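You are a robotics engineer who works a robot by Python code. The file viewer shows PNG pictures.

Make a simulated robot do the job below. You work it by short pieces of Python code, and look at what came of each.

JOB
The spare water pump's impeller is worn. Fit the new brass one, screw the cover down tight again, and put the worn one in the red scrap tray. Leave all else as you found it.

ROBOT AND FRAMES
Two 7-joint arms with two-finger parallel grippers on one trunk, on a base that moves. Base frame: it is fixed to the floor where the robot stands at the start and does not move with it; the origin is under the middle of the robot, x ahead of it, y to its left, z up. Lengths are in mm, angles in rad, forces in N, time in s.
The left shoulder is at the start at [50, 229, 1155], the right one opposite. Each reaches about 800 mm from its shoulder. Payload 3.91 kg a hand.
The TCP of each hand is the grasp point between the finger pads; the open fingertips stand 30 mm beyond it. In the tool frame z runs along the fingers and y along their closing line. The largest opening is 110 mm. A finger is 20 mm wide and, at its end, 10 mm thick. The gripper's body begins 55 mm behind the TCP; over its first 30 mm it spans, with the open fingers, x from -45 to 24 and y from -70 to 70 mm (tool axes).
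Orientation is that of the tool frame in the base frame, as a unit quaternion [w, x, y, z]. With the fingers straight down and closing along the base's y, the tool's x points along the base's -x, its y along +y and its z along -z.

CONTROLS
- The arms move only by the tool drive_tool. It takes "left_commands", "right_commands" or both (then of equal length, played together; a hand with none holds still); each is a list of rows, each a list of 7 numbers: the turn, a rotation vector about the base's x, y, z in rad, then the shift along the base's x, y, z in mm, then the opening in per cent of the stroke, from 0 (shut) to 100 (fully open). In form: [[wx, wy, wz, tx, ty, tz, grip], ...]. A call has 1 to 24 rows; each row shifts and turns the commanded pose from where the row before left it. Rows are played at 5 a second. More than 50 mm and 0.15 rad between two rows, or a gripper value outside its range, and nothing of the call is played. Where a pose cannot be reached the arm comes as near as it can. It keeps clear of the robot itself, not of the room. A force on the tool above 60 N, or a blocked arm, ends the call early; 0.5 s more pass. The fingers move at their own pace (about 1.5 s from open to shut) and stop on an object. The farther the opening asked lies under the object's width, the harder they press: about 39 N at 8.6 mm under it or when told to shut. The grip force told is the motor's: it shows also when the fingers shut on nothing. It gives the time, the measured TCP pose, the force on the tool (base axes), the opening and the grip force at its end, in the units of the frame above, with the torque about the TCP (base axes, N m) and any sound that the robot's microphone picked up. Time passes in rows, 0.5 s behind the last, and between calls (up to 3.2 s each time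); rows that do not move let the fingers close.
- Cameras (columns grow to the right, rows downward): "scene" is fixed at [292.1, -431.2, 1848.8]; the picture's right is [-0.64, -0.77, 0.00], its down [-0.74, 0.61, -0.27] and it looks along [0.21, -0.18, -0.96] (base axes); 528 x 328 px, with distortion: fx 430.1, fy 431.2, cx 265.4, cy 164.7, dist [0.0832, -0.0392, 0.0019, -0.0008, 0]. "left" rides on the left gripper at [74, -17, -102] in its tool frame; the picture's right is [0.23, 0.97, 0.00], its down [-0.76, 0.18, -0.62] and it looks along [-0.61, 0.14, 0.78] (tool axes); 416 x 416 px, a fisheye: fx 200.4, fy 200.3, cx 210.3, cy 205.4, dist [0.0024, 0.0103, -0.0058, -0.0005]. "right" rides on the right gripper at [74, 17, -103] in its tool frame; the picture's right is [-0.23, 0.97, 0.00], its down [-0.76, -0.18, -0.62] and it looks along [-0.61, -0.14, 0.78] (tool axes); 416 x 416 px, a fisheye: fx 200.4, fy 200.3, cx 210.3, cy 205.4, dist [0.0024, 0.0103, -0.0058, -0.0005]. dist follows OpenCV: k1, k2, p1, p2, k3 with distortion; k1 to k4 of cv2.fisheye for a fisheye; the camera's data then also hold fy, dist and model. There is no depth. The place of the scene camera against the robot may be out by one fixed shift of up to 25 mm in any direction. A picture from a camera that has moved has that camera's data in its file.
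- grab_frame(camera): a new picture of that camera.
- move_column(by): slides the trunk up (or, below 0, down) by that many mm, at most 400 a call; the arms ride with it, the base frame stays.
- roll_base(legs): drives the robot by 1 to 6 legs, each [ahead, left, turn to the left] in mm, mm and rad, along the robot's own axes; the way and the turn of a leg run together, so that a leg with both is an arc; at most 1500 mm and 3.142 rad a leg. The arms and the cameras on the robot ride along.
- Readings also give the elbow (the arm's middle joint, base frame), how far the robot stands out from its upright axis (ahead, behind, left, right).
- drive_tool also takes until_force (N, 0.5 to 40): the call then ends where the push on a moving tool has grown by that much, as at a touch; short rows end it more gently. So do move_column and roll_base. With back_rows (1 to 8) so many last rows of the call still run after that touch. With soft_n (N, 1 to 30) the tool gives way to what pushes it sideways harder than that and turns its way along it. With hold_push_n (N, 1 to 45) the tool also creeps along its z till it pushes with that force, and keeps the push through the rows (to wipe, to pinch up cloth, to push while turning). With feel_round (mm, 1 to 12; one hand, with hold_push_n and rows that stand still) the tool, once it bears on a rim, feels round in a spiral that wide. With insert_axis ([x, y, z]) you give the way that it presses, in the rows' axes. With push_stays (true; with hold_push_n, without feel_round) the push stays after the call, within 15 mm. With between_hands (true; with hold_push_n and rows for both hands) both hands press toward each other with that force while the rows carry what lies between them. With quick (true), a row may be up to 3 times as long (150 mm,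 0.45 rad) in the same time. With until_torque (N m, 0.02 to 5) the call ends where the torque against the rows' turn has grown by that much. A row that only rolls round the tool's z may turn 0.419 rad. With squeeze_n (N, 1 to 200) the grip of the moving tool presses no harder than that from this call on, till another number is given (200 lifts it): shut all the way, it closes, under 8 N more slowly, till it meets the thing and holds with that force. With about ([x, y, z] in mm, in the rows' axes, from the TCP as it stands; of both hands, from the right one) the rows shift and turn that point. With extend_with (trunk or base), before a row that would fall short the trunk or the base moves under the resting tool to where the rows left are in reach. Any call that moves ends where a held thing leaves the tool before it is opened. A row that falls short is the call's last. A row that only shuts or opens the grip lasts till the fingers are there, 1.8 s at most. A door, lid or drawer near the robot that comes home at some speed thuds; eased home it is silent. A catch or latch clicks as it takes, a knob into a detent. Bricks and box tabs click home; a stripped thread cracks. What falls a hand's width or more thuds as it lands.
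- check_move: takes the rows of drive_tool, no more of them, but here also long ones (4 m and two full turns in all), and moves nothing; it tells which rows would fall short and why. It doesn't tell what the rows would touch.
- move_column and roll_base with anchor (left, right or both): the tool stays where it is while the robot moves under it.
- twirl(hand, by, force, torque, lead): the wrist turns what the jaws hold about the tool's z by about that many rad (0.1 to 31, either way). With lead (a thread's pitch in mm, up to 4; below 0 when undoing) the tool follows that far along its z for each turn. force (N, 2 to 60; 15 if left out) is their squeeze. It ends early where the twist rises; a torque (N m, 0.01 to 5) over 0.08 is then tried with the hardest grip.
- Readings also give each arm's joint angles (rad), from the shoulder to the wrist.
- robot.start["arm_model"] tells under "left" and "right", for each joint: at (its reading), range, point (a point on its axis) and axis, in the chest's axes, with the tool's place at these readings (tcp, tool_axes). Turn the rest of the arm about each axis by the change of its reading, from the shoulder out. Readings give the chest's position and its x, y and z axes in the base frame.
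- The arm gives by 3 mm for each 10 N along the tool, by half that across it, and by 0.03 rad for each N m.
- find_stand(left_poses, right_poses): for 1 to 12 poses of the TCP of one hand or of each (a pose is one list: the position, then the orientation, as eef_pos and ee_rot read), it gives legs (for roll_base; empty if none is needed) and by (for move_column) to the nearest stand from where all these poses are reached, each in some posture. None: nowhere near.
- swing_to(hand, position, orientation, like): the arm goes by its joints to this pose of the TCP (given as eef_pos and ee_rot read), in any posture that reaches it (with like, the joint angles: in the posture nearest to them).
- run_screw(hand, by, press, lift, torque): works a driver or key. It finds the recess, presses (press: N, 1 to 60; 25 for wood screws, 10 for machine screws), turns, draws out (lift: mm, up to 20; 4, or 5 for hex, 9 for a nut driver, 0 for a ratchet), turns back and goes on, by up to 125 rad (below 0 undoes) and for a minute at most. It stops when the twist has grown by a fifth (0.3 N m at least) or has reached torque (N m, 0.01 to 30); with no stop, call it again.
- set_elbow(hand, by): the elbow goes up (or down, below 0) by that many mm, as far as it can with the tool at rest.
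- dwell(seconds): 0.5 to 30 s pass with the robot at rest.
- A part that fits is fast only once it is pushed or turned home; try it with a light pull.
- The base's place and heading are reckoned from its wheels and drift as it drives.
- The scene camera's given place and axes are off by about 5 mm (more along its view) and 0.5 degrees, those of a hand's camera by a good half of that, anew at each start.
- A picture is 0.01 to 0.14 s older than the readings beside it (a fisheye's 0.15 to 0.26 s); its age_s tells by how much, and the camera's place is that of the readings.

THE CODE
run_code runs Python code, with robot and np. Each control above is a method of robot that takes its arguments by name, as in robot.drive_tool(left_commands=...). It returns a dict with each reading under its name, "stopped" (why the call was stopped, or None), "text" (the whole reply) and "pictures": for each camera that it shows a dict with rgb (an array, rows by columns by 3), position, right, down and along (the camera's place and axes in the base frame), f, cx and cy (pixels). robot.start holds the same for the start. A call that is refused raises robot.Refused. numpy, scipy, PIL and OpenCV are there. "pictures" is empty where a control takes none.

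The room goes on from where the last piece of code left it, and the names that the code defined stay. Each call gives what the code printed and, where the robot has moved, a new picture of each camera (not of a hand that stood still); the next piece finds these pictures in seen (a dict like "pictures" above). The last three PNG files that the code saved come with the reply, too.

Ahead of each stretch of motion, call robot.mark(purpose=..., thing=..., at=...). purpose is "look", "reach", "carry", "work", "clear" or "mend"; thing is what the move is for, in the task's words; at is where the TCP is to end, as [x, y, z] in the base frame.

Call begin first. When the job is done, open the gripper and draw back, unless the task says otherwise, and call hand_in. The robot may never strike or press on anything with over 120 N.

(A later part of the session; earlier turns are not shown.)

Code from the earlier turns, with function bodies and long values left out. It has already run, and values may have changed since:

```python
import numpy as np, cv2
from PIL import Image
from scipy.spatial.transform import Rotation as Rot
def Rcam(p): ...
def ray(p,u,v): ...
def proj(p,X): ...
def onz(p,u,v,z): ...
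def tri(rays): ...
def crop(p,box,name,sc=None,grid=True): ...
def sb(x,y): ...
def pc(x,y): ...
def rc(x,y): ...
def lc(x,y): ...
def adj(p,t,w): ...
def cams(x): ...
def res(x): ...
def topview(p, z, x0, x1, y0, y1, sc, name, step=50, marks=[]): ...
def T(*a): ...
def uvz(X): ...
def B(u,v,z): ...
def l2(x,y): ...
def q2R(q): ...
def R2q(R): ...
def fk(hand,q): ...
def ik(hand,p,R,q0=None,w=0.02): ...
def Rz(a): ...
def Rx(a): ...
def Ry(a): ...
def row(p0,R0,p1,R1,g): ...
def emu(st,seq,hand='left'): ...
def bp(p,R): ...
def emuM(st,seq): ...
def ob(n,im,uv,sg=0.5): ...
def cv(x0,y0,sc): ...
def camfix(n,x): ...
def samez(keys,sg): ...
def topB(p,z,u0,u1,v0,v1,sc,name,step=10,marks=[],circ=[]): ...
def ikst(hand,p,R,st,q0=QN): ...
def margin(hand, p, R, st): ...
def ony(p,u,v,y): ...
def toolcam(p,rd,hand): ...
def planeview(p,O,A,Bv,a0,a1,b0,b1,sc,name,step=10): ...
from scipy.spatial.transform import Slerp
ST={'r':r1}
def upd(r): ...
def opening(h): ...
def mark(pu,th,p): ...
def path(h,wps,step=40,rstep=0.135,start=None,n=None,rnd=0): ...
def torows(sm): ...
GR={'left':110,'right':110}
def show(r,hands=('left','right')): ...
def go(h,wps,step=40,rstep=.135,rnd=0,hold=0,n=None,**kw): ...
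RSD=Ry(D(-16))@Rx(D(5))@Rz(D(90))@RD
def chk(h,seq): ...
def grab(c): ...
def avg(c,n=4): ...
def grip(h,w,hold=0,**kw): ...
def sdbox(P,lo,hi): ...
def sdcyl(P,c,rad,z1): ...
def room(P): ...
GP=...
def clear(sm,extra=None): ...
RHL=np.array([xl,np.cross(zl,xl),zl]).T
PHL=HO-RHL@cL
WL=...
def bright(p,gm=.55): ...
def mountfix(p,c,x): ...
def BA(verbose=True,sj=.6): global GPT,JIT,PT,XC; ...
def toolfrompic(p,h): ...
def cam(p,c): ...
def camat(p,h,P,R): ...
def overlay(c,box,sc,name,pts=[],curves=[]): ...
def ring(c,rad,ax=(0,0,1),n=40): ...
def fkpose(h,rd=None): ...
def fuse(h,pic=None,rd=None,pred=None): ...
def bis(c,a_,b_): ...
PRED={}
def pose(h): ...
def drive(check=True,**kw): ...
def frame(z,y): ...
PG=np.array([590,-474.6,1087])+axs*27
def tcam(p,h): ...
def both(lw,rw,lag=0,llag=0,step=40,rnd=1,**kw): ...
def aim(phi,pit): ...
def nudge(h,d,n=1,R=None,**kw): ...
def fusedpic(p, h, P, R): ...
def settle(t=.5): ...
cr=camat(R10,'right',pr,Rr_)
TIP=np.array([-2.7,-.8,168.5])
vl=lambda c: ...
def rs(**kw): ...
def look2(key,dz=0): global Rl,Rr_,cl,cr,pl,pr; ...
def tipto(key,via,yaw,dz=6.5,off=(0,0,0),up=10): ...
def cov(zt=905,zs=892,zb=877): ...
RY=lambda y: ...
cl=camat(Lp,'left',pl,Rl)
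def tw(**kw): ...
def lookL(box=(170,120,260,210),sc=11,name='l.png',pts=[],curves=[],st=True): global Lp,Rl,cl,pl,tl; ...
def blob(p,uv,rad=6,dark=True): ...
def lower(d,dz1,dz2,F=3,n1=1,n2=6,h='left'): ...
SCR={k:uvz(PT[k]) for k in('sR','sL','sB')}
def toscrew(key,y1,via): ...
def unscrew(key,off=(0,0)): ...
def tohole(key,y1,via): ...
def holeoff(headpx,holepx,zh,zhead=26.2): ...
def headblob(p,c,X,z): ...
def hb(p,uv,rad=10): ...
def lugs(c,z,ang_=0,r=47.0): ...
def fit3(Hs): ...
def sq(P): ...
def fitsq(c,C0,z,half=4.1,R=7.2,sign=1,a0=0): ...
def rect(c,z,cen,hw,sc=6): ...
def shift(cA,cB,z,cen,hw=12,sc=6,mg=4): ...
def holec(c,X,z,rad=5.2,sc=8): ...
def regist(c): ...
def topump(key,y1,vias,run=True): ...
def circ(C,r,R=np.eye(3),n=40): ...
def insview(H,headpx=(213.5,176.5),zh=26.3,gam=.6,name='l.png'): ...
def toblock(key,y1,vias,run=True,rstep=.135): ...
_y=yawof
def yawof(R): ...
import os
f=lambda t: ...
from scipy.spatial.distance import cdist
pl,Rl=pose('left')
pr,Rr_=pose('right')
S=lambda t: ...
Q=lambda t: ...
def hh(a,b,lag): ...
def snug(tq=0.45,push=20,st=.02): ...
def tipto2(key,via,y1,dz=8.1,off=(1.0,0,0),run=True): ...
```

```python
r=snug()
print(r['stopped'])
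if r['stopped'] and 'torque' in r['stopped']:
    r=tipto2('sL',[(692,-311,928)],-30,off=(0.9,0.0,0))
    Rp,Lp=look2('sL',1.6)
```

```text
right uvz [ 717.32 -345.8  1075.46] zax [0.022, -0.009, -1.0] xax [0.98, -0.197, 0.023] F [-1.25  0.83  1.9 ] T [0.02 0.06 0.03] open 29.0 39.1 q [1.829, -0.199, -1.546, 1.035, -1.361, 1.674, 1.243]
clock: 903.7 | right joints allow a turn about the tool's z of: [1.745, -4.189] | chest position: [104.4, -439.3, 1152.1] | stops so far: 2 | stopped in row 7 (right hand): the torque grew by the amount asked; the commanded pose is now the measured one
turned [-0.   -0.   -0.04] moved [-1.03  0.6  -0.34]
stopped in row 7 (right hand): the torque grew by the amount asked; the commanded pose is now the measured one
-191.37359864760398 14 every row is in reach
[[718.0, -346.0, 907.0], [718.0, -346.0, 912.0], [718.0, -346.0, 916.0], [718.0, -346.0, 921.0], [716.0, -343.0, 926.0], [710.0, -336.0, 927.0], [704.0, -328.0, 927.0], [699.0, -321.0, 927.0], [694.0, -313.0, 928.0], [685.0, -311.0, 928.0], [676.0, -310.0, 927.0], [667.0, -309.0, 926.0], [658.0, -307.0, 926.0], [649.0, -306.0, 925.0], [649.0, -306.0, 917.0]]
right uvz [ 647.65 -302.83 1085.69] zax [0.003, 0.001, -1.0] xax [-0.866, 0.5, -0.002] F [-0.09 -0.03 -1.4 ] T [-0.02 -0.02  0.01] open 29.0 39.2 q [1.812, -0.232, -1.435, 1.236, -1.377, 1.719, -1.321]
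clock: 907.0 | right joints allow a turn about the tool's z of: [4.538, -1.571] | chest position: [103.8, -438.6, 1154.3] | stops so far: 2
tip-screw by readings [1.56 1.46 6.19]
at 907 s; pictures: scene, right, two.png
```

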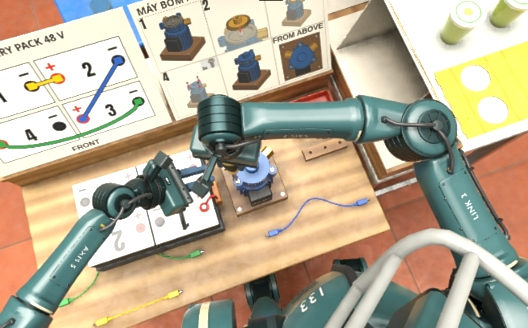

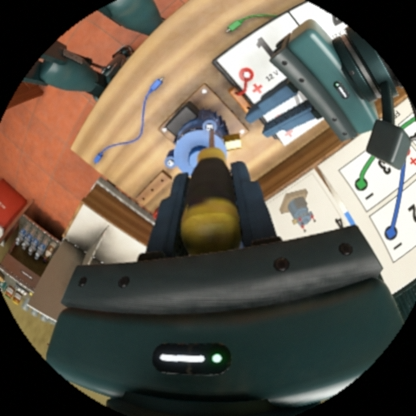

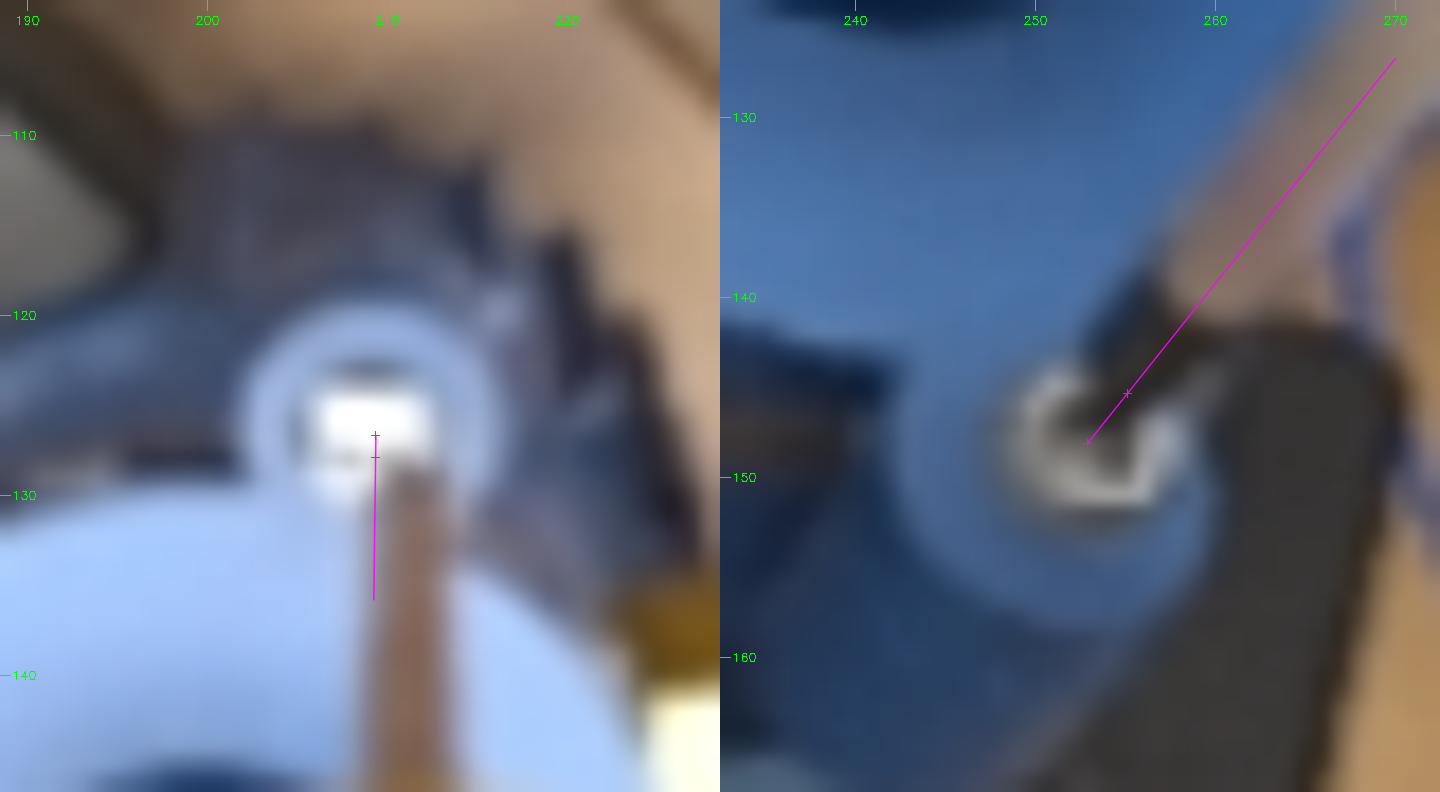

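```python
def plane(c,a,b):
    o,d1=ray(c,*a);_,d2=ray(c,*b);n=np.cross(d1,d2);n/=np.linalg.norm(n);return o,n
o1,n1=plane(cr,(211.4,130),(211.3,145));o2,n2=plane(cl,(255.6,143.3),(266,128.5))
hr=onz(cr,209.3,126.4,910.6);hl=onz(cl,253.1,147.9,910.6);print(hr,hl)
# shaft planes relative to the head as each camera sees it, at 6 mm above the head
A=np.array([n1[:2],n2[:2]]);b=np.array([n1@(o1-hr-[0,0,6]),n2@(o2-hl-[0,0,6])]);e=np.linalg.solve(A,b);print(n1,n2,b,e)
```

```text
[ 648.1  -305.66  910.6 ] [ 648.34 -306.34  910.6 ]
[-0.69 -0.73 -0.01] [-0.96  0.28  0.03] [-2.84 -0.8 ] [1.56 2.44]
at 907 s; pictures: none, as the robot has not moved
```

```python
r=nudge('right',(-1.4,-2.3,0))
Rp,Lp=look2('sL',1.6)
```

```text
right uvz [ 646.29 -305.53 1085.27] zax [0.002, 0.002, -1.0] xax [-0.864, 0.503, -0.001] F [-0.71 -0.68 -1.2 ] T [ 0.    0.   -0.01] open 29.0 39.2 q [1.81, -0.22, -1.435, 1.253, -1.377, 1.717, -1.314]
clock: 907.9 | right joints allow a turn about the tool's z of: [4.538, -1.571] | chest position: [103.8, -438.9, 1154.3] | stops so far: 2
tip-screw by readings [-0.   -1.17  5.7 ]
at 908 s; pictures: scene, two.png
```

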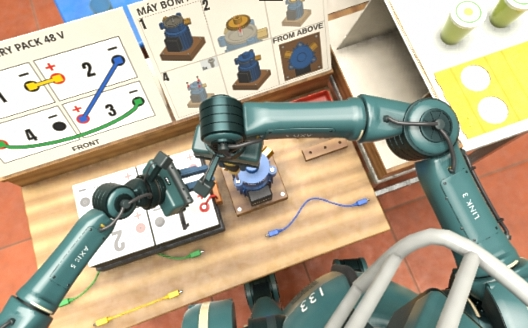

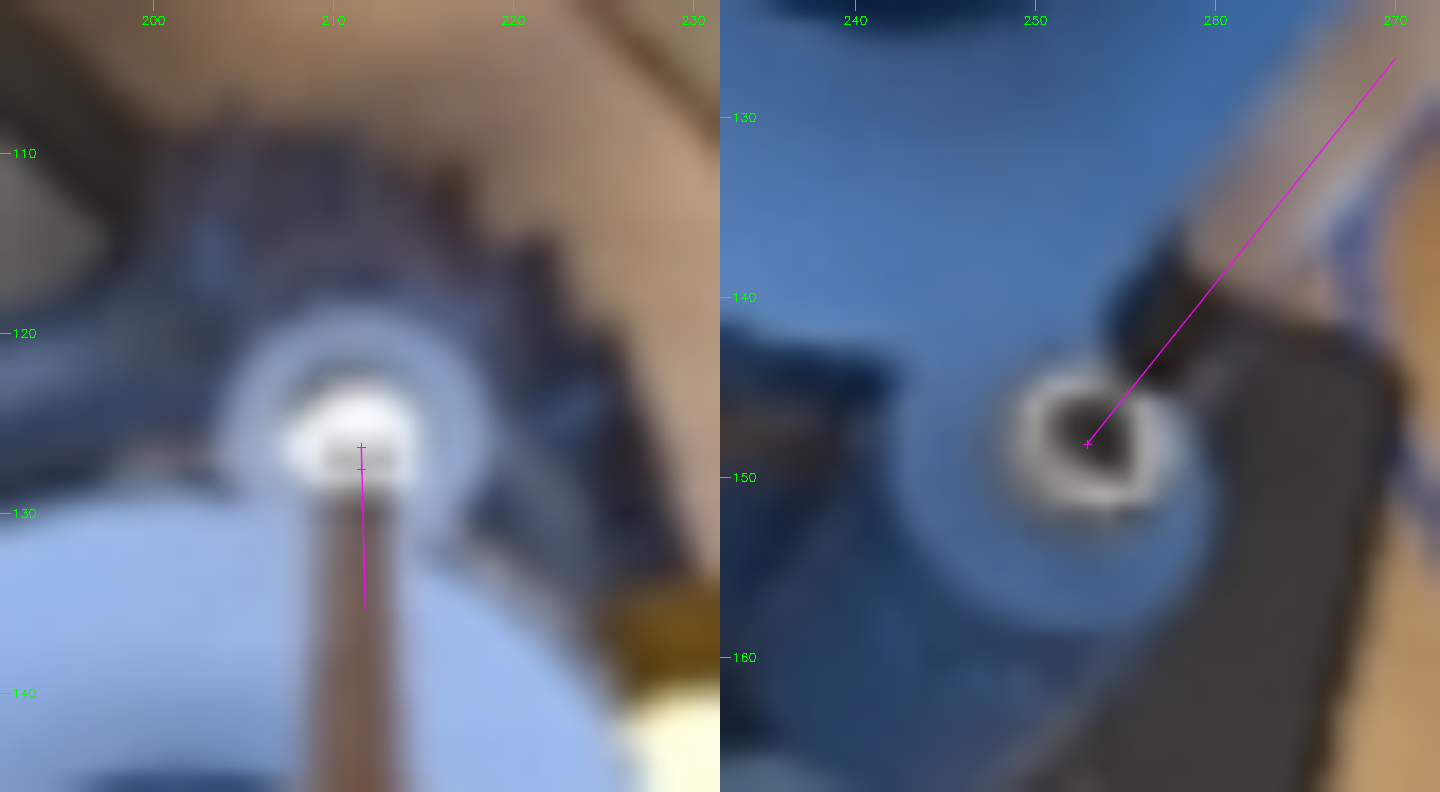

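```python
from scipy.spatial import ConvexHull
def dense(G):
    pts=[G];
    for i in range(len(G)):
        for j in range(i):
            if np.linalg.norm(G[i]-G[j])<115: pts.append(np.linspace(G[i],G[j],5)[1:-1])
    return np.vstack(pts)
GD=dense(GP);GDR=GD*[1,-1,1]
dm=[round(cdist(GD@Rl.T+pl,GDR@RY(y).T+pr-[0,0,10]).min()) for y in range(0,360,20)];print(dm)
if min(dm)>12:
    mark('work','cover screw',pr-[0,0,9])
    r=rs(by=25,press=18,lift=4,torque=0.5)
    Rp,Lp=look2('sL',0)
```

```text
[56, 52, 47, 51, 60, 61, 52, 47, 50, 56, 54, 55, 56, 58, 60, 56, 56, 53]
right uvz [ 646.56 -306.16 1075.42] zax [-0.005, 0.013, -1.0] xax [-0.902, 0.431, 0.01] F [ 0.13 -0.38 -0.4 ] T [0.03 0.06 0.  ] open 29.0 39.3 q [1.812, -0.206, -1.477, 1.271, -1.349, 1.67, -1.4]
clock: 968.1 | chest position: [104.0, -437.7, 1154.6] | stops so far: 2 | turned: 9.163 | stopped: the twist has grown
tip-screw by readings [-0.2   0.09 -2.16]
at 969 s; pictures: scene, right, two.png
```

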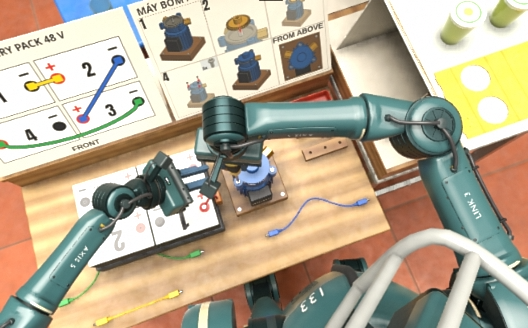

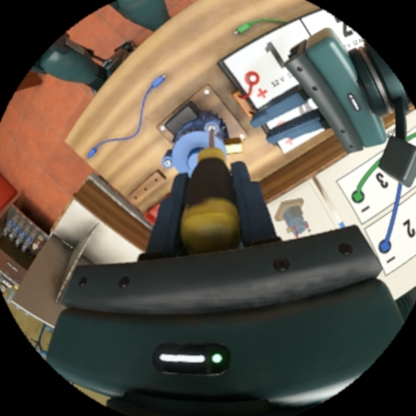

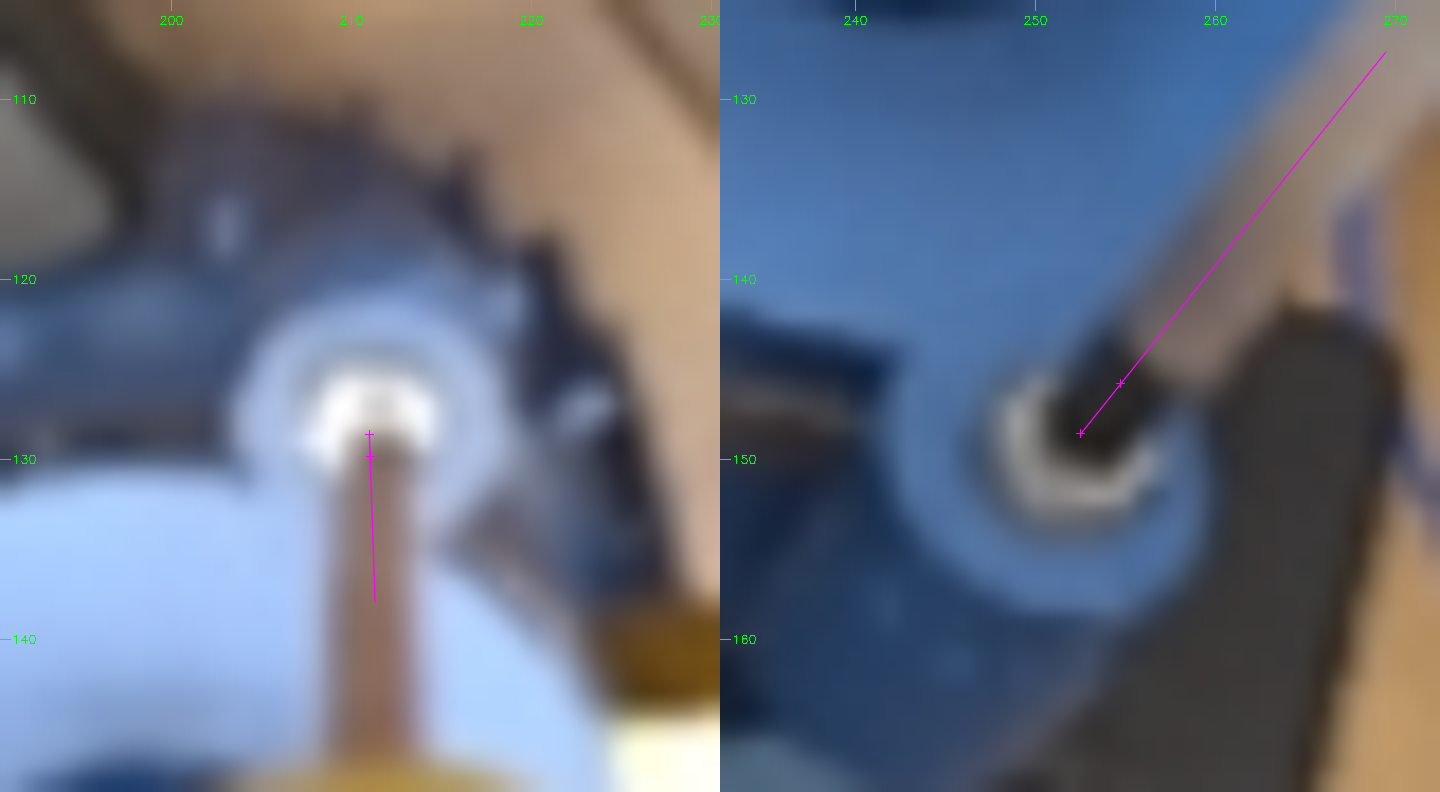

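```python
r=snug(0.48)
print(r['stopped'])
Rp,Lp=look2('sL',0)
```

```text
right uvz [ 647.1  -305.87 1075.55] zax [-0.007, 0.014, -1.0] xax [-0.875, 0.484, 0.013] F [-0.56  1.29 -0.2 ] T [0.01 0.08 0.02] open 29.0 39.0 q [1.813, -0.208, -1.478, 1.265, -1.346, 1.669, -1.342]
clock: 970.6 | right joints allow a turn about the tool's z of: [4.538, -1.571] | chest position: [104.0, -437.7, 1154.5] | stops so far: 2 | stopped in row 8 (right hand): the torque grew by the amount asked; the commanded pose is now the measured one
turned [ 0.    0.   -0.06] moved [0.48 0.19 0.02]
stopped in row 8 (right hand): the torque grew by the amount asked; the commanded pose is now the measured one
tip-screw by readings [-0.69  0.15 -1.71]
at 971 s; pictures: scene, right, two.png
```

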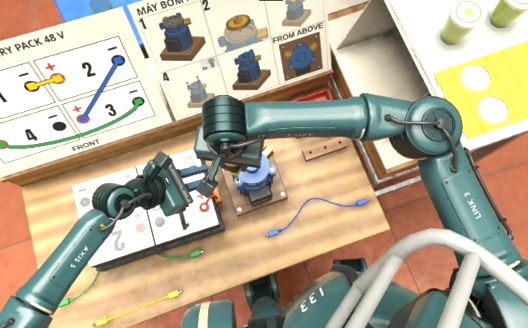

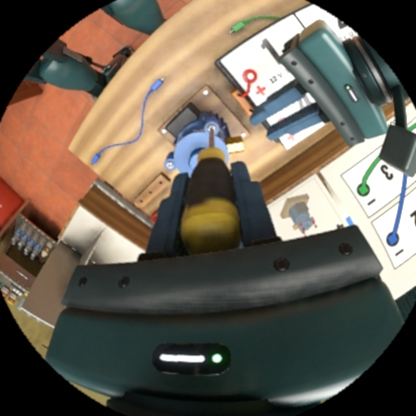

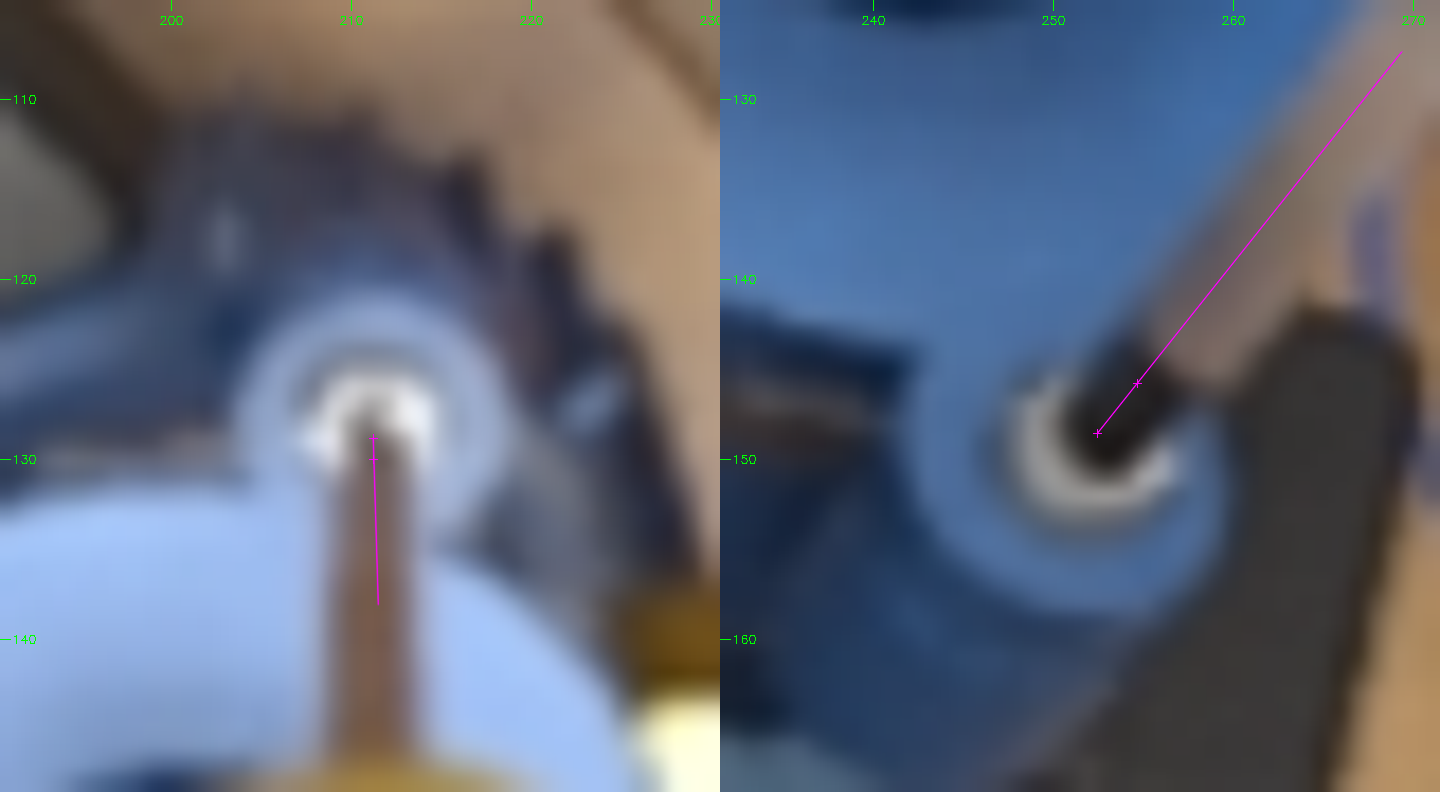

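```python
print(PHL,RHL,PG,RSD);print([(np.round(w[0],1),w[2]) for w in WL])
pl,Rl=pose('left');pr,Rr_=pose('right');y0=yawof(Rr_);y0=y0-360 if y0>180 else y0;print(y0)
RG=RY(6)
rw=[(pr+[0,0,9],Rr_,0),(pr+[0,0,26],RY(y0+3),0),(np.array([612,-350,1102.]),RY(-14),0),(np.array([594,-430,1085.]),RY(2),0),(np.array(PG,float),RG,0)]
sl=Slerp([0,1],Rot.from_matrix([Rl,RHL]));S=lambda t:sl(t).as_matrix()
PRE=np.array(PHL)-58*RHL[:,2]
lw=[(np.array([640,-320,1025.]),S(.6),40),(PRE,RHL,52)]
b=path('right',rw,step=30,rnd=1);a=path('left',lw,step=30,rnd=1)
print(len(a),len(b),clear(a[1:]))
for s in b: print((s[0]+s[1]@TIP).round(1))
def fing(w): return np.array([(x,sg*(w/2+t),z) for x in(-10,10) for sg in(-1,1) for t in(0,12) for z in(30,10,-10,-30,-50)])
SD=np.array([TIP*z/168.5 for z in range(-35,170,10)])
def hh2(a,b,llag=0,lag=0):
    n=max(len(a)+llag,len(b)+lag);o=[]
    for i in range(n):
        p,R,w=a[min(max(i-llag,0),len(a)-1)];q,S_,w2=b[min(max(i-lag,0),len(b)-1)]
        o.append(round(cdist(np.r_[GD,fing(w)]@R.T+p,np.r_[GDR,fing(max(w2,29)),SD]@S_.T+q).min()))
    return o
for ll in (3,5,7): print(ll,hh2(a,b,ll))
lr=[[0]*6+[GR['left']/1.1]]*5+torows(a);rr=torows(b);rr+=[[0]*7]*(len(lr)-len(rr))
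print(len(lr),robot.check_move(left_commands=lr,right_commands=rr)['text'])
```

```text
[ 587.76 -453.64 1063.26] [[ 0.02 -0.99  0.1 ]
 [-0.14 -0.1  -0.98]
 [ 0.99  0.   -0.15]] [ 590.11 -475.03 1060.  ] [[ 0.02 -0.96  0.27]
 [-1.    0.    0.09]
 [-0.08 -0.28 -0.96]]
[(array([ 775, -295,  990]), 0), (array([ 680, -360, 1065]), 0), (array([ 600, -435, 1075]), 0), (array([ 587.8, -453.6, 1063.3]), 0)]
-28.882637831403088
10 10 {('hand', 'pump'): (np.float64(39.3), 0), ('hand', 'port'): (np.float64(48.8), 0)}
[ 648.  -305.4  907.2]
[ 646.  -308.9  920.5]
[ 638.2 -321.6  930.2]
[ 624.6 -340.8  932.8]
[ 613.2 -364.2  930.1]
[ 606.  -389.4  925.4]
[ 600.6 -414.9  919.1]
[ 596.5 -439.7  910.1]
[ 594.1 -460.8  899.7]
[ 592.9 -475.5  891.5]
3 [46, 50, 64, 87, 97, 101, 100, 84, 74, 67, 49, 33, 28]
5 [46, 50, 64, 87, 113, 132, 138, 143, 129, 113, 88, 67, 49, 33, 28]
7 [46, 50, 64, 87, 113, 132, 150, 167, 172, 169, 140, 113, 88, 67, 49, 33, 28]
14 every row is in reach
at 971 s; pictures: scene
```

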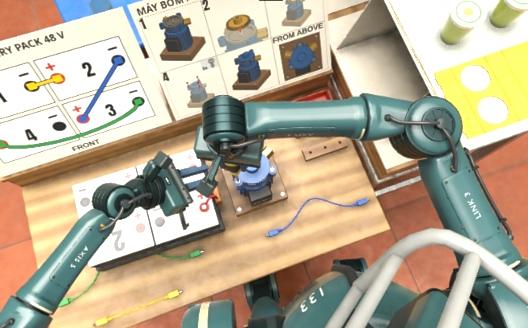

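```python
Lp=avg('left',4);cl=camat(Lp,'left',*fuse('left',Lp));ims=[]
for k in ('sR','sB','sL'):
    X=SCR[k];q=proj(cl,X)[0].round().astype(int);bx=np.array((q[0]-15,q[1]-14,q[0]+15,q[1]+20))
    overlay(cl,bx,15,'a.png',[X],[circ(X-[0,0,4],9.8),circ(X,4.75)]);ims.append(np.array(Image.open('a.png')))
os.remove('a.png');Image.fromarray(np.hstack(ims)).save('three.png')
```

```text
at 971 s; pictures: three.png
```

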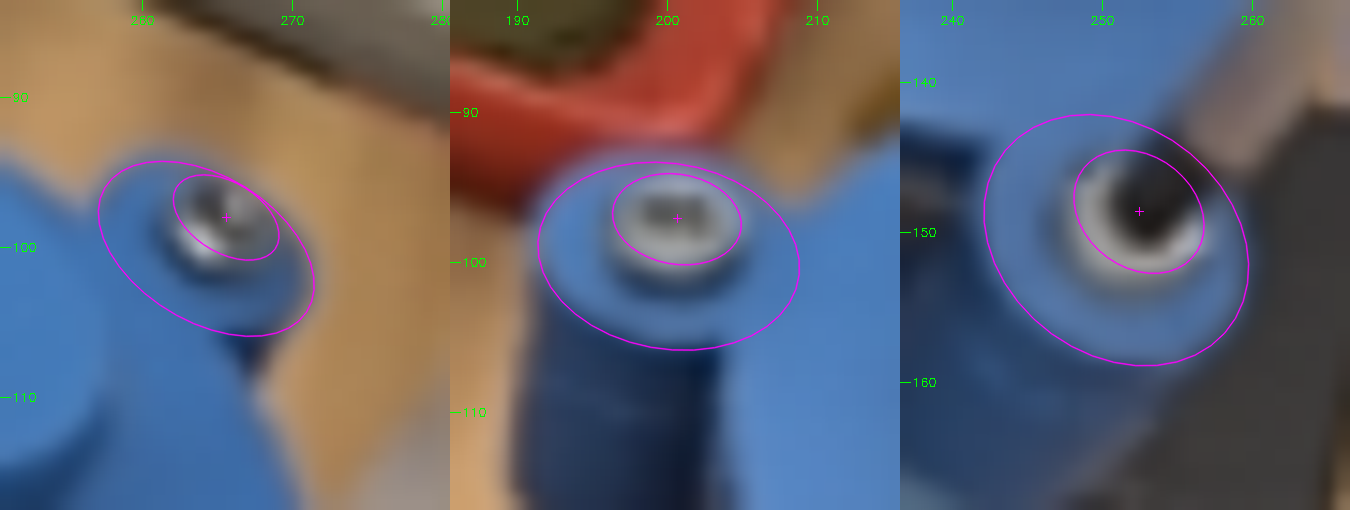

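```python
PG2=np.array([589.4,-477,1061.])
rw=[(pr+[0,0,26],RY(y0+3),0),(np.array([612,-350,1102.]),RY(-14),0),(np.array([594,-430,1085.]),RY(2),0),(PG2,RG,0)]
b=[(pr,Rr_,0)]+path('right',rw,step=30,rnd=1,start=(pr+[0,0,7],Rr_,0))
a=path('left',lw,step=30,rnd=1)
lr=[[0]*6+[GR['left']/1.1]]*5+torows(a);rr=torows(b);rr+=[[0]*7]*(len(lr)-len(rr))
print(hh2(a,b,5))
mark('carry','screwdriver',PG2)
r=drive(left=lr,right=rr,squeeze_n=200)
settle();Lp=avg('left',2);Rp=avg('right',2);pl,Rl=fuse('left',Lp,pred=PRED.get('left'));pr,Rr_=fuse('right',Rp,pred=PRED.get('right'))
cl=camat(Lp,'left',pl,Rl);cr=camat(Rp,'right',pr,Rr_)
ax=np.array([pr+Rr_@(TIP*z/168.5) for z in np.linspace(-35,168.5,20)])
overlay(cl,np.array((110,20,310,260)),4,'l.png',[PHL,PHL+RHL[:,2]*21],[ax])
print(pl,pr,Rl.T@(pr-pl))
```

```text
[46, 46, 52, 68, 92, 117, 122, 126, 116, 102, 90, 69, 51, 35, 28]
left uvz [ 582.33 -397.57 1072.6 ] zax [0.101, -0.984, -0.145] xax [0.017, -0.144, 0.989] F [-0.39  0.5  -0.6 ] T [-0.    0.01 -0.03] open 52.2 0.0 q [1.016, 1.178, -1.236, 2.482, -1.812, 0.195, -0.026]
right uvz [ 588.33 -476.19 1060.64] zax [0.006, -0.002, -1.0] xax [-0.994, -0.106, -0.005] F [-0.59 -0.42 -0.9 ] T [-0.    0.03  0.  ] open 29.0 38.6 q [1.709, 0.368, -1.405, 1.944, -1.379, 1.724, -1.85]
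clock: 974.7 | left joints allow a turn about the tool's z of: [4.014, -3.142] | right joints allow a turn about the tool's z of: [5.76, -1.047] | chest position: [104.2, -438.7, 1157.7] | stops so far: 2
[ 582.11 -397.79 1072.39] [ 588.26 -475.81 1060.4 ] [-0.51  1.78 79.15]
at 975 s; pictures: scene, right, left, l.png
```

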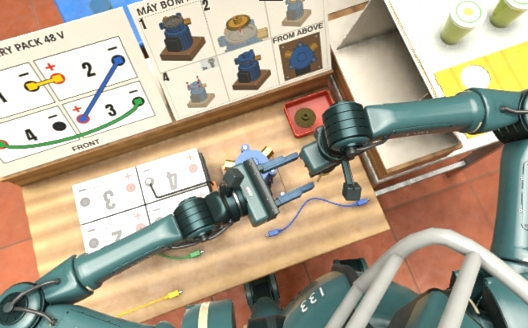

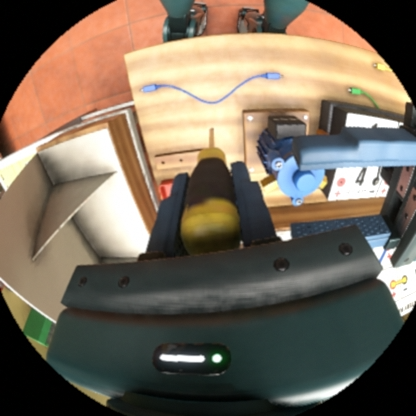

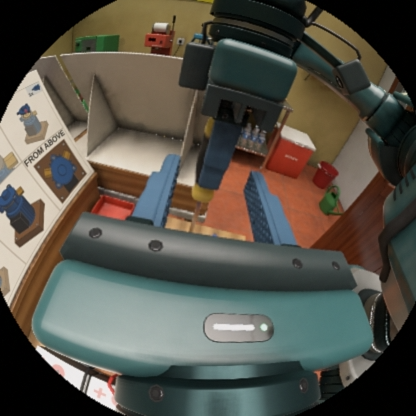

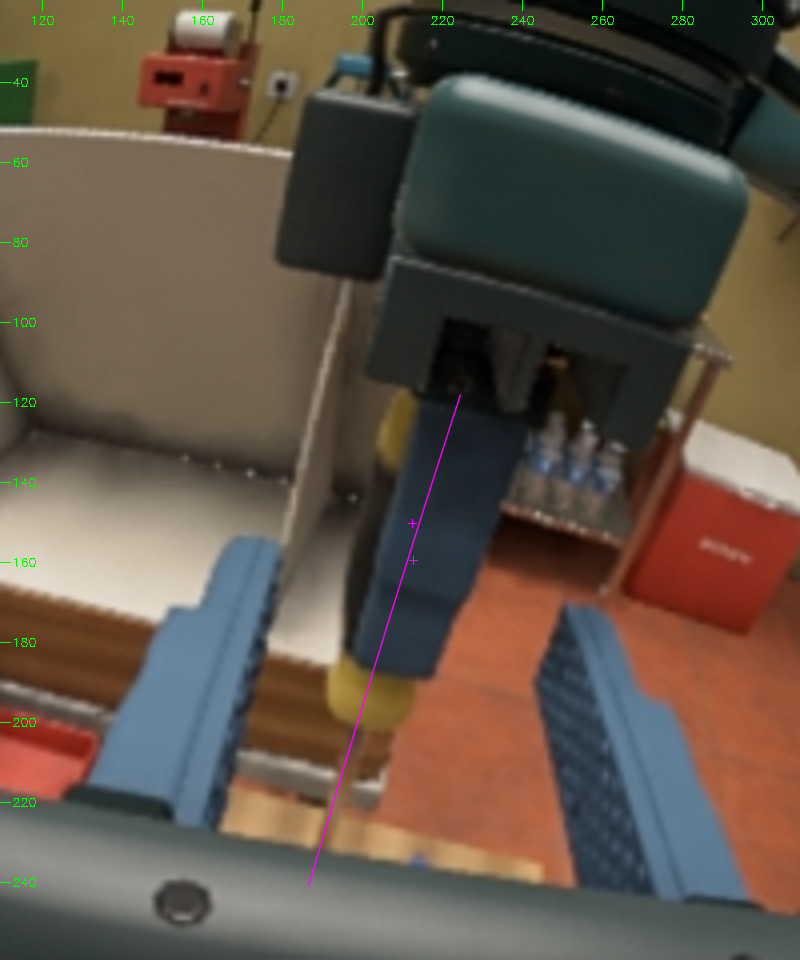

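```python
tgL=pl+Rl@np.array([-0.5,2.0,57.5])
mark('reach','screwdriver',tgL)
r=go('left',[(tgL,RHL,52)],n=4,until_force=6)
print(r['stopped'])
if not r['stopped']:
    r=grip('left',0,squeeze_n=200);GR['left']=0
    print(r['right_contact_force'],r['left_contact_force'])
    settle()
```

```text
left uvz [ 586.82 -453.67 1063.64] zax [0.101, -0.984, -0.146] xax [0.017, -0.145, 0.989] F [ 0.17 -0.79 -0.1 ] T [-0.01 -0.    0.  ] open 52.2 0.0 q [0.867, 0.892, -1.103, 2.402, -2.197, 0.391, 0.255]
clock: 978.0 | left joints allow a turn about the tool's z of: [4.014, -3.491] | chest position: [104.9, -438.6, 1157.9] | stops so far: 2
None
left uvz [ 586.99 -453.73 1063.47] zax [0.105, -0.984, -0.146] xax [0.021, -0.145, 0.989] F [ 0.14  0.79 -0.2 ] T [0.04 0.11 0.02] open 31.9 39.4 q [0.855, 0.883, -1.093, 2.403, -2.217, 0.403, 0.271]
clock: 978.7 | left_mean force: [-0.19, 0.19, -0.02] | right_mean force: [0.49, -0.17, -0.7] | left joints allow a turn about the tool's z of: [4.014, -3.491] | chest position: [105.0, -438.8, 1157.9] | stops so far: 2
[0.4, 0.5, -1.5] [0.4, 0.7, -0.2]
at 979 s; pictures: scene, left
```

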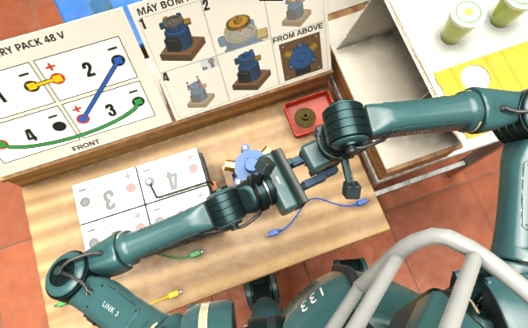

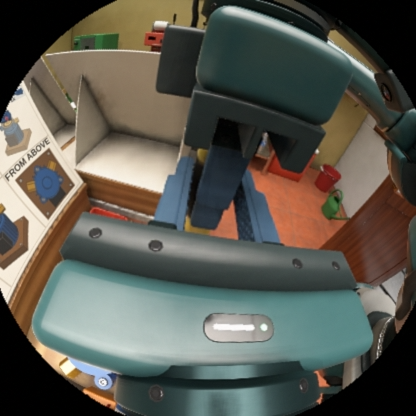

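```python
PRED.pop('left',None)
pl,Rl=pose('left');pr,Rr_=pose('right')
tipL=Rl.T@(pr+Rr_@TIP-pl);axC=Rl.T@(pr+[1.0,1.5,0]-pl);dL=(tipL-axC)/np.linalg.norm(tipL-axC);print(tipL,axC,dL)
PARK=np.array([470,-640,1120.])
rw=[(pr+[0,0,85],Rr_,50),(pr+[-25,-50,100],RY(12),55),(PARK,RY(30),60)]
b=path('right',rw,step=36,rnd=1,start=(pr,Rr_,50))
for s in b: print(s[0].round(1))
print(robot.check_move(right_commands=torows(b))['text'])
mark('clear','screwdriver',PARK)
r=grip('right',50)
print(r['left_contact_force'],r['left_opening'])
r=drive(right=torows(b))
settle()
Lp=avg('left',2);pl,Rl=fuse('left',Lp);cl=camat(Lp,'left',pl,Rl);tl=tcam(Lp,'left')
overlay(tl,np.array((130,60,300,260)),5,'l.png',[axC],[np.array([axC+dL*t for t in np.linspace(-35,168,20)])])
```

```text
[-166.77   -4.92   48.8 ] [-0.43 -1.73 21.97] [-0.99 -0.02  0.16]
[ 589.3 -476.6 1059.9]
[ 589.3 -476.6 1080.4]
[ 589.3 -476.6 1109.2]
[ 586.1 -483.1 1136.5]
[ 575.8 -503.  1151.5]
[ 559.9 -529.4 1155. ]
[ 541.  -554.7 1150. ]
[ 520.7 -579.  1141.5]
[ 500.4 -603.4 1132.9]
[ 482.7 -624.8 1125.4]
[ 470. -640. 1120.]
every row is in reach
right uvz [ 588.8  -476.38 1059.76] zax [0.003, 0.0, -1.0] xax [-0.995, -0.105, -0.004] F [-0.37  1.04 -0.5 ] T [ 0.02 -0.    0.02] open 50.0 0.0 q [1.705, 0.37, -1.405, 1.939, -1.379, 1.723, -1.855]
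clock: 980.0 | left_mean force: [0.04, 0.04, -0.16] | right_mean force: [0.34, 0.13, -0.25] | right joints allow a turn about the tool's z of: [5.76, -1.047] | chest position: [104.9, -438.7, 1157.9] | stops so far: 2
[0.4, -0.8, 0.3] 31.9
right uvz [ 469.95 -639.88 1120.62] zax [0.002, 0.0, -1.0] xax [-0.865, -0.502, -0.002] F [0.02 0.54 0.1 ] T [-0.    0.01 -0.01] open 59.7 0.0 q [1.899, 1.052, -1.265, 2.351, -1.023, 1.854, -2.466]
clock: 982.6 | right joints allow a turn about the tool's z of: [5.76, -0.524] | chest position: [104.6, -438.7, 1156.3] | stops so far: 2
at 983 s; pictures: scene, right, l.png
```

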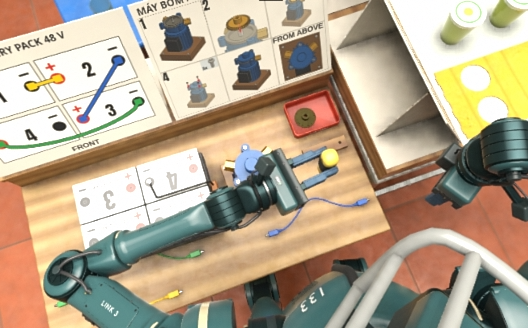

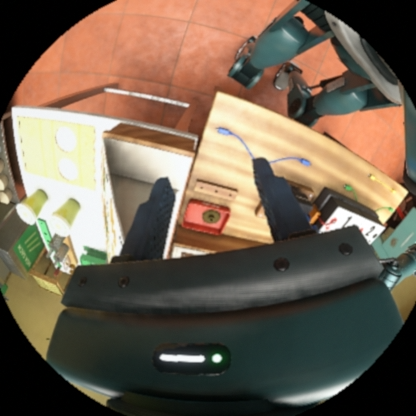

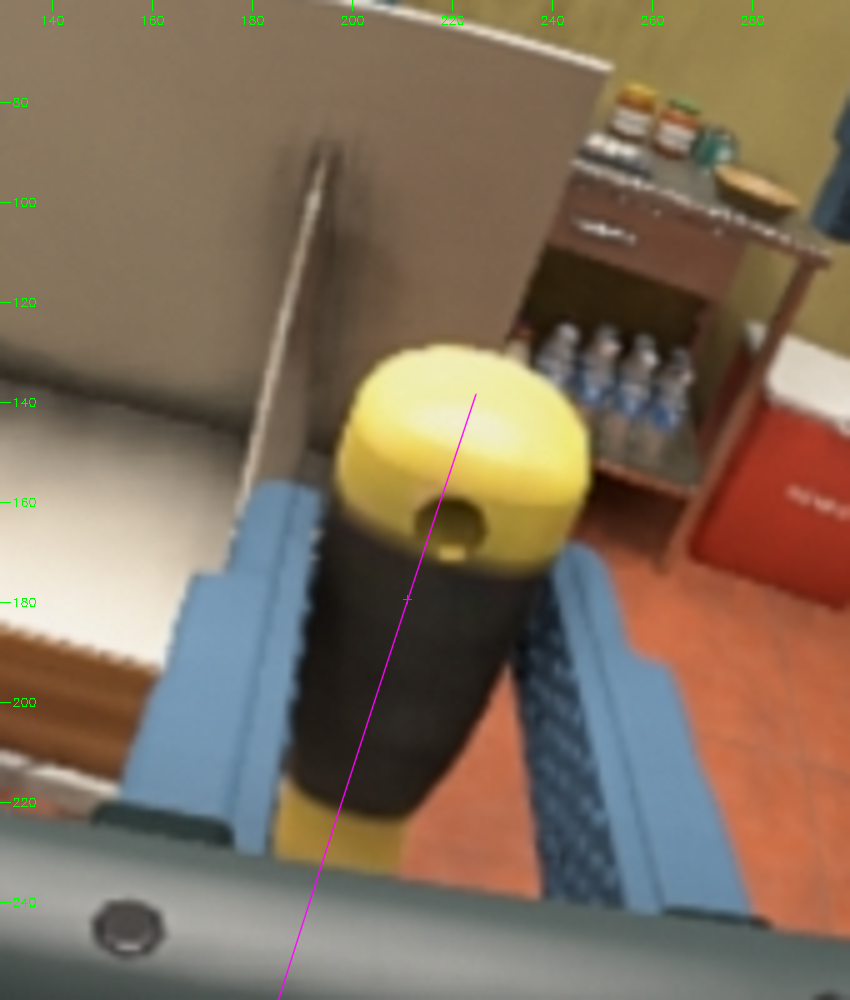

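```python
axC=np.array([0,-0.5,22.]);dL=np.array([-.987,-.01,.16])
LOAD=np.array([axC+dL*t+np.array([0,a*rr_,b_*rr_]) for t,rr_ in((-37,14),(0,16),(30,15),(65,11),(100,3),(135,3),(168,3)) for a,b_ in((1,0),(-1,0),(0,1),(0,-1))])
pl,Rl=pose('left');sl=Slerp([0,1],Rot.from_matrix([RSD,Rl]));S=lambda t:sl(t).as_matrix()
PD=np.array([823,-287,777.])
lw=[(np.array([600,-435,1075.]),S(.55),0),(np.array([680,-360,1065.]),S(.27),0),(np.array([772,-296,990.]),S(.06),0),(PD+[-19,-4,125],RSD,0),(PD+[-12,-3,70],RSD,0),(PD+[-3,0,16],RSD,0)]
GR['left']=0
sm=path('left',lw,step=40,rnd=1);rows=torows(sm)
print(len(rows),clear([(p,R,32) for p,R,_ in sm],LOAD))
print(clear([(PD,RSD,38)],LOAD))
print(robot.check_move(left_commands=rows[:24])['text'])
print('axis',PD+RSD@axC,'tip',PD+RSD@(axC+168*dL),'end',PD+RSD@(axC-36*dL))
pr,Rr_=pose('right');print([round(cdist(np.r_[GD,LOAD]@R.T+p,np.r_[GDR,fing(60)]@Rr_.T+pr).min()) for p,R,_ in sm])
for p,R,_ in sm: print(p.round(0),(p+R@(axC+168*dL)).round(0))
```

```text
18 {('load', 'pump'): (np.float64(5.9), 5), ('load', 'port'): (np.float64(14.7), 4), ('hand', 'pump'): (np.float64(12.3), 17), ('hand', 'port'): (np.float64(3.1), 17), ('load', 'bat'): (np.float64(18.7), 16), ('hand', 'bat'): (np.float64(8.0), 18), ('hand', 'rail'): (np.float64(11.5), 18), ('hand', 'poster'): (np.float64(13.7), 17), ('load', 'rail'): (np.float64(23.1), 18), ('load', 'poster'): (np.float64(31.1), 16), ('hand', 'table'): (np.float64(15.3), 18), ('load', 'table'): (np.float64(14.7), 18)}
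{('hand', 'table'): (np.float64(-1.6), 0), ('hand', 'bat'): (np.float64(8.0), 0), ('hand', 'pump'): (np.float64(19.3), 0), ('hand', 'port'): (np.float64(7.3), 0), ('hand', 'rail'): (np.float64(5.6), 0), ('hand', 'poster'): (np.float64(11.6), 0), ('load', 'table'): (np.float64(-1.3), 0), ('load', 'bat'): (np.float64(30.6), 0), ('load', 'rail'): (np.float64(20.1), 0)}
every row is in reach
axis [ 829.52 -285.08  756.07] tip [ 834.53 -117.55  744.69] end [ 828.45 -320.98  758.51]
[154, 155, 157, 159, 156, 147, 149, 164, 185, 209, 234, 260, 288, 312, 330, 346, 366, 386, 398]
[ 587. -454. 1064.] [ 591. -478.  892.]
[ 588. -451. 1065.] [ 594. -464.  893.]
[ 591. -448. 1067.] [ 598. -438.  894.]
[ 593. -445. 1069.] [ 603. -412.  900.]
[ 596. -441. 1071.] [ 607. -386.  908.]
[ 600. -436. 1073.] [ 613. -360.  918.]
[ 612. -424. 1073.] [ 626. -328.  930.]
[ 633. -404. 1071.] [ 647. -290.  942.]
[ 658. -381. 1067.] [ 673. -251.  954.]
[ 684. -359. 1058.] [ 698. -215.  963.]
[ 710. -339. 1040.] [ 724. -187.  959.]
[ 737. -320. 1019.] [ 750. -162.  951.]
[ 761. -305.  994.] [ 774. -140.  942.]
[ 780. -296.  963.] [ 792. -129.  920.]
[ 794. -293.  927.] [ 806. -124.  891.]
[ 804. -291.  890.] [ 816. -122.  857.]
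[ 811. -290.  851.] [ 822. -120.  819.]
[ 816. -288.  817.] [ 828. -119.  785.]
[ 820. -287.  793.] [ 832. -118.  761.]
at 983 s; pictures: scene
```

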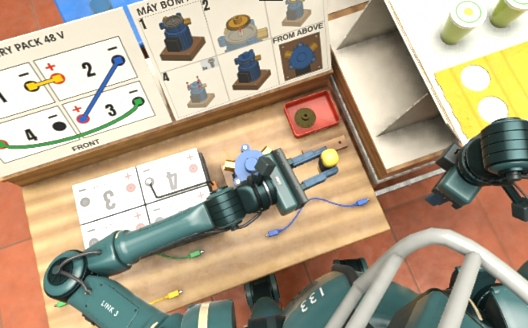

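```python
PD=np.array([824,-287,777.])
lw=[(np.array([600,-435,1078.]),S(.55),0),(np.array([680,-360,1067.]),S(.27),0),(np.array([774,-296,990.]),S(.06),0),(PD+[-17,-4,125],RSD,0),(PD+[-9,-3,70],RSD,0),(PD+[-2,0,16],RSD,0)]
sm=path('left',lw,step=40,rnd=1);print(clear([(p,R,32) for p,R,_ in sm],LOAD))
mark('carry','screwdriver',PD)
r=go('left',lw,step=40,rnd=1)
lookL(box=(60,40,360,300),sc=3,curves=[])
print(r['left_opening'])
```

```text
{('load', 'pump'): (np.float64(8.3), 5), ('load', 'port'): (np.float64(16.6), 4), ('hand', 'pump'): (np.float64(15.0), 17), ('hand', 'port'): (np.float64(4.4), 17), ('load', 'bat'): (np.float64(22.1), 16), ('hand', 'bat'): (np.float64(8.0), 18), ('hand', 'rail'): (np.float64(9.5), 18), ('hand', 'poster'): (np.float64(11.4), 17), ('load', 'rail'): (np.float64(21.1), 18), ('load', 'poster'): (np.float64(28.4), 16), ('hand', 'table'): (np.float64(15.3), 18), ('load', 'table'): (np.float64(14.7), 18)}
left uvz [ 821.59 -285.65  792.12] zax [0.272, 0.086, -0.959] xax [0.019, -0.996, -0.084] F [ 0.36 -0.4  -0.8 ] T [-0.07  0.02  0.02] open 31.7 38.7 q [1.225, 0.602, -1.634, 1.428, -2.124, 1.237, -0.398]
clock: 987.2 | left joints allow a turn about the tool's z of: [2.618, -3.84] | chest position: [104.6, -438.6, 1155.8] | stops so far: 2
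left at [ 821.57 -285.53  792.74] [ 0.27  0.09 -0.96]
31.7
at 988 s; pictures: scene, left, l.png
```

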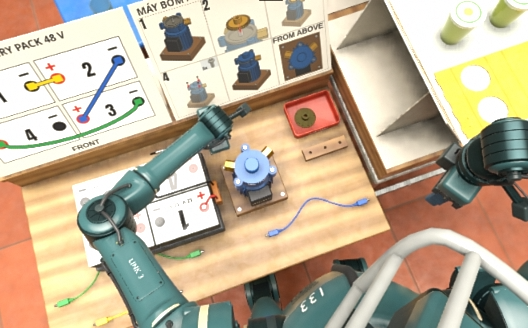

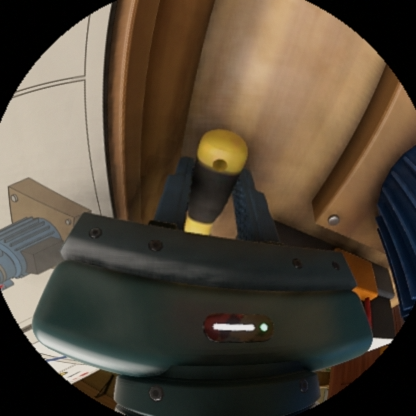

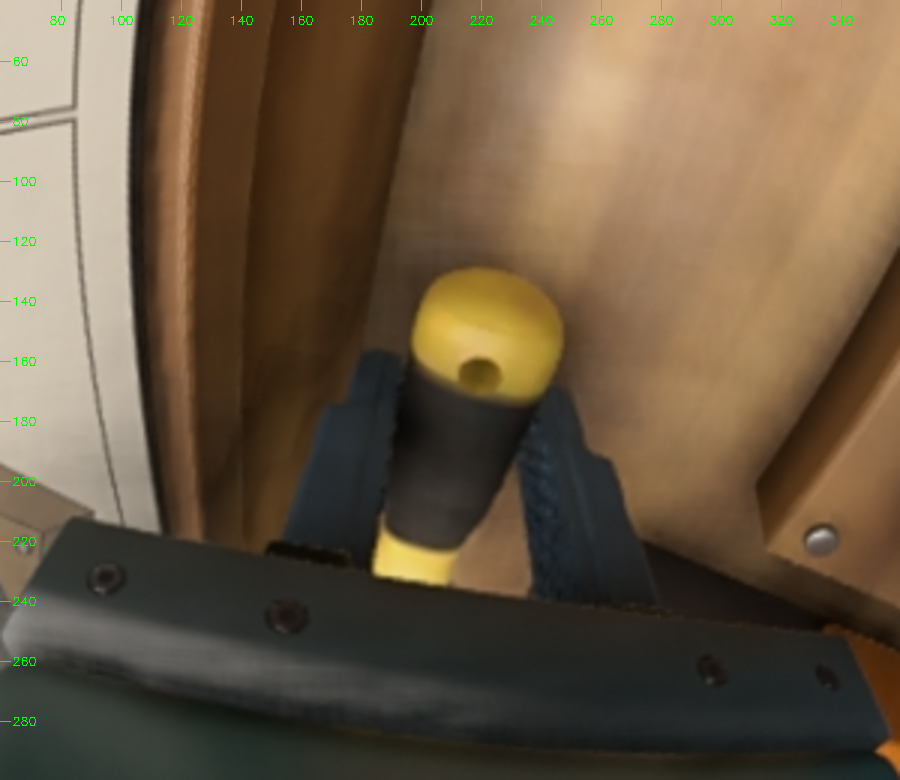

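```python
r=lower((1.8,-1.3),7,12,F=2.5,n1=1,n2=5)
print(r['stopped'])
r=settle();print(r['left_mean force'],r['left_ft_torque'],pose('left')[0])
```

```text
left uvz [ 822.21 -287.57  776.92] zax [0.27, 0.087, -0.959] xax [0.018, -0.996, -0.085] F [-0.77  0.37  0.2 ] T [-0.04 -0.03  0.01] open 31.7 38.8 q [1.203, 0.579, -1.641, 1.388, -2.136, 1.213, -0.398]
clock: 989.5 | left joints allow a turn about the tool's z of: [2.793, -3.84] | chest position: [104.1, -437.8, 1155.9] | stops so far: 2 | stopped in row 6 (left hand): the force on the tool changed by as much as was asked; the commanded pose now lies on the row's line, as far along as the tool got
stopped in row 6 (left hand): the force on the tool changed by as much as was asked; the commanded pose now lies on the row's line, as far along as the tool got
[-0.1, 0.11, -0.11] [-0.05, 0.01, 0.0] [ 822.51 -287.92  777.27]
at 990 s; pictures: scene, left
```

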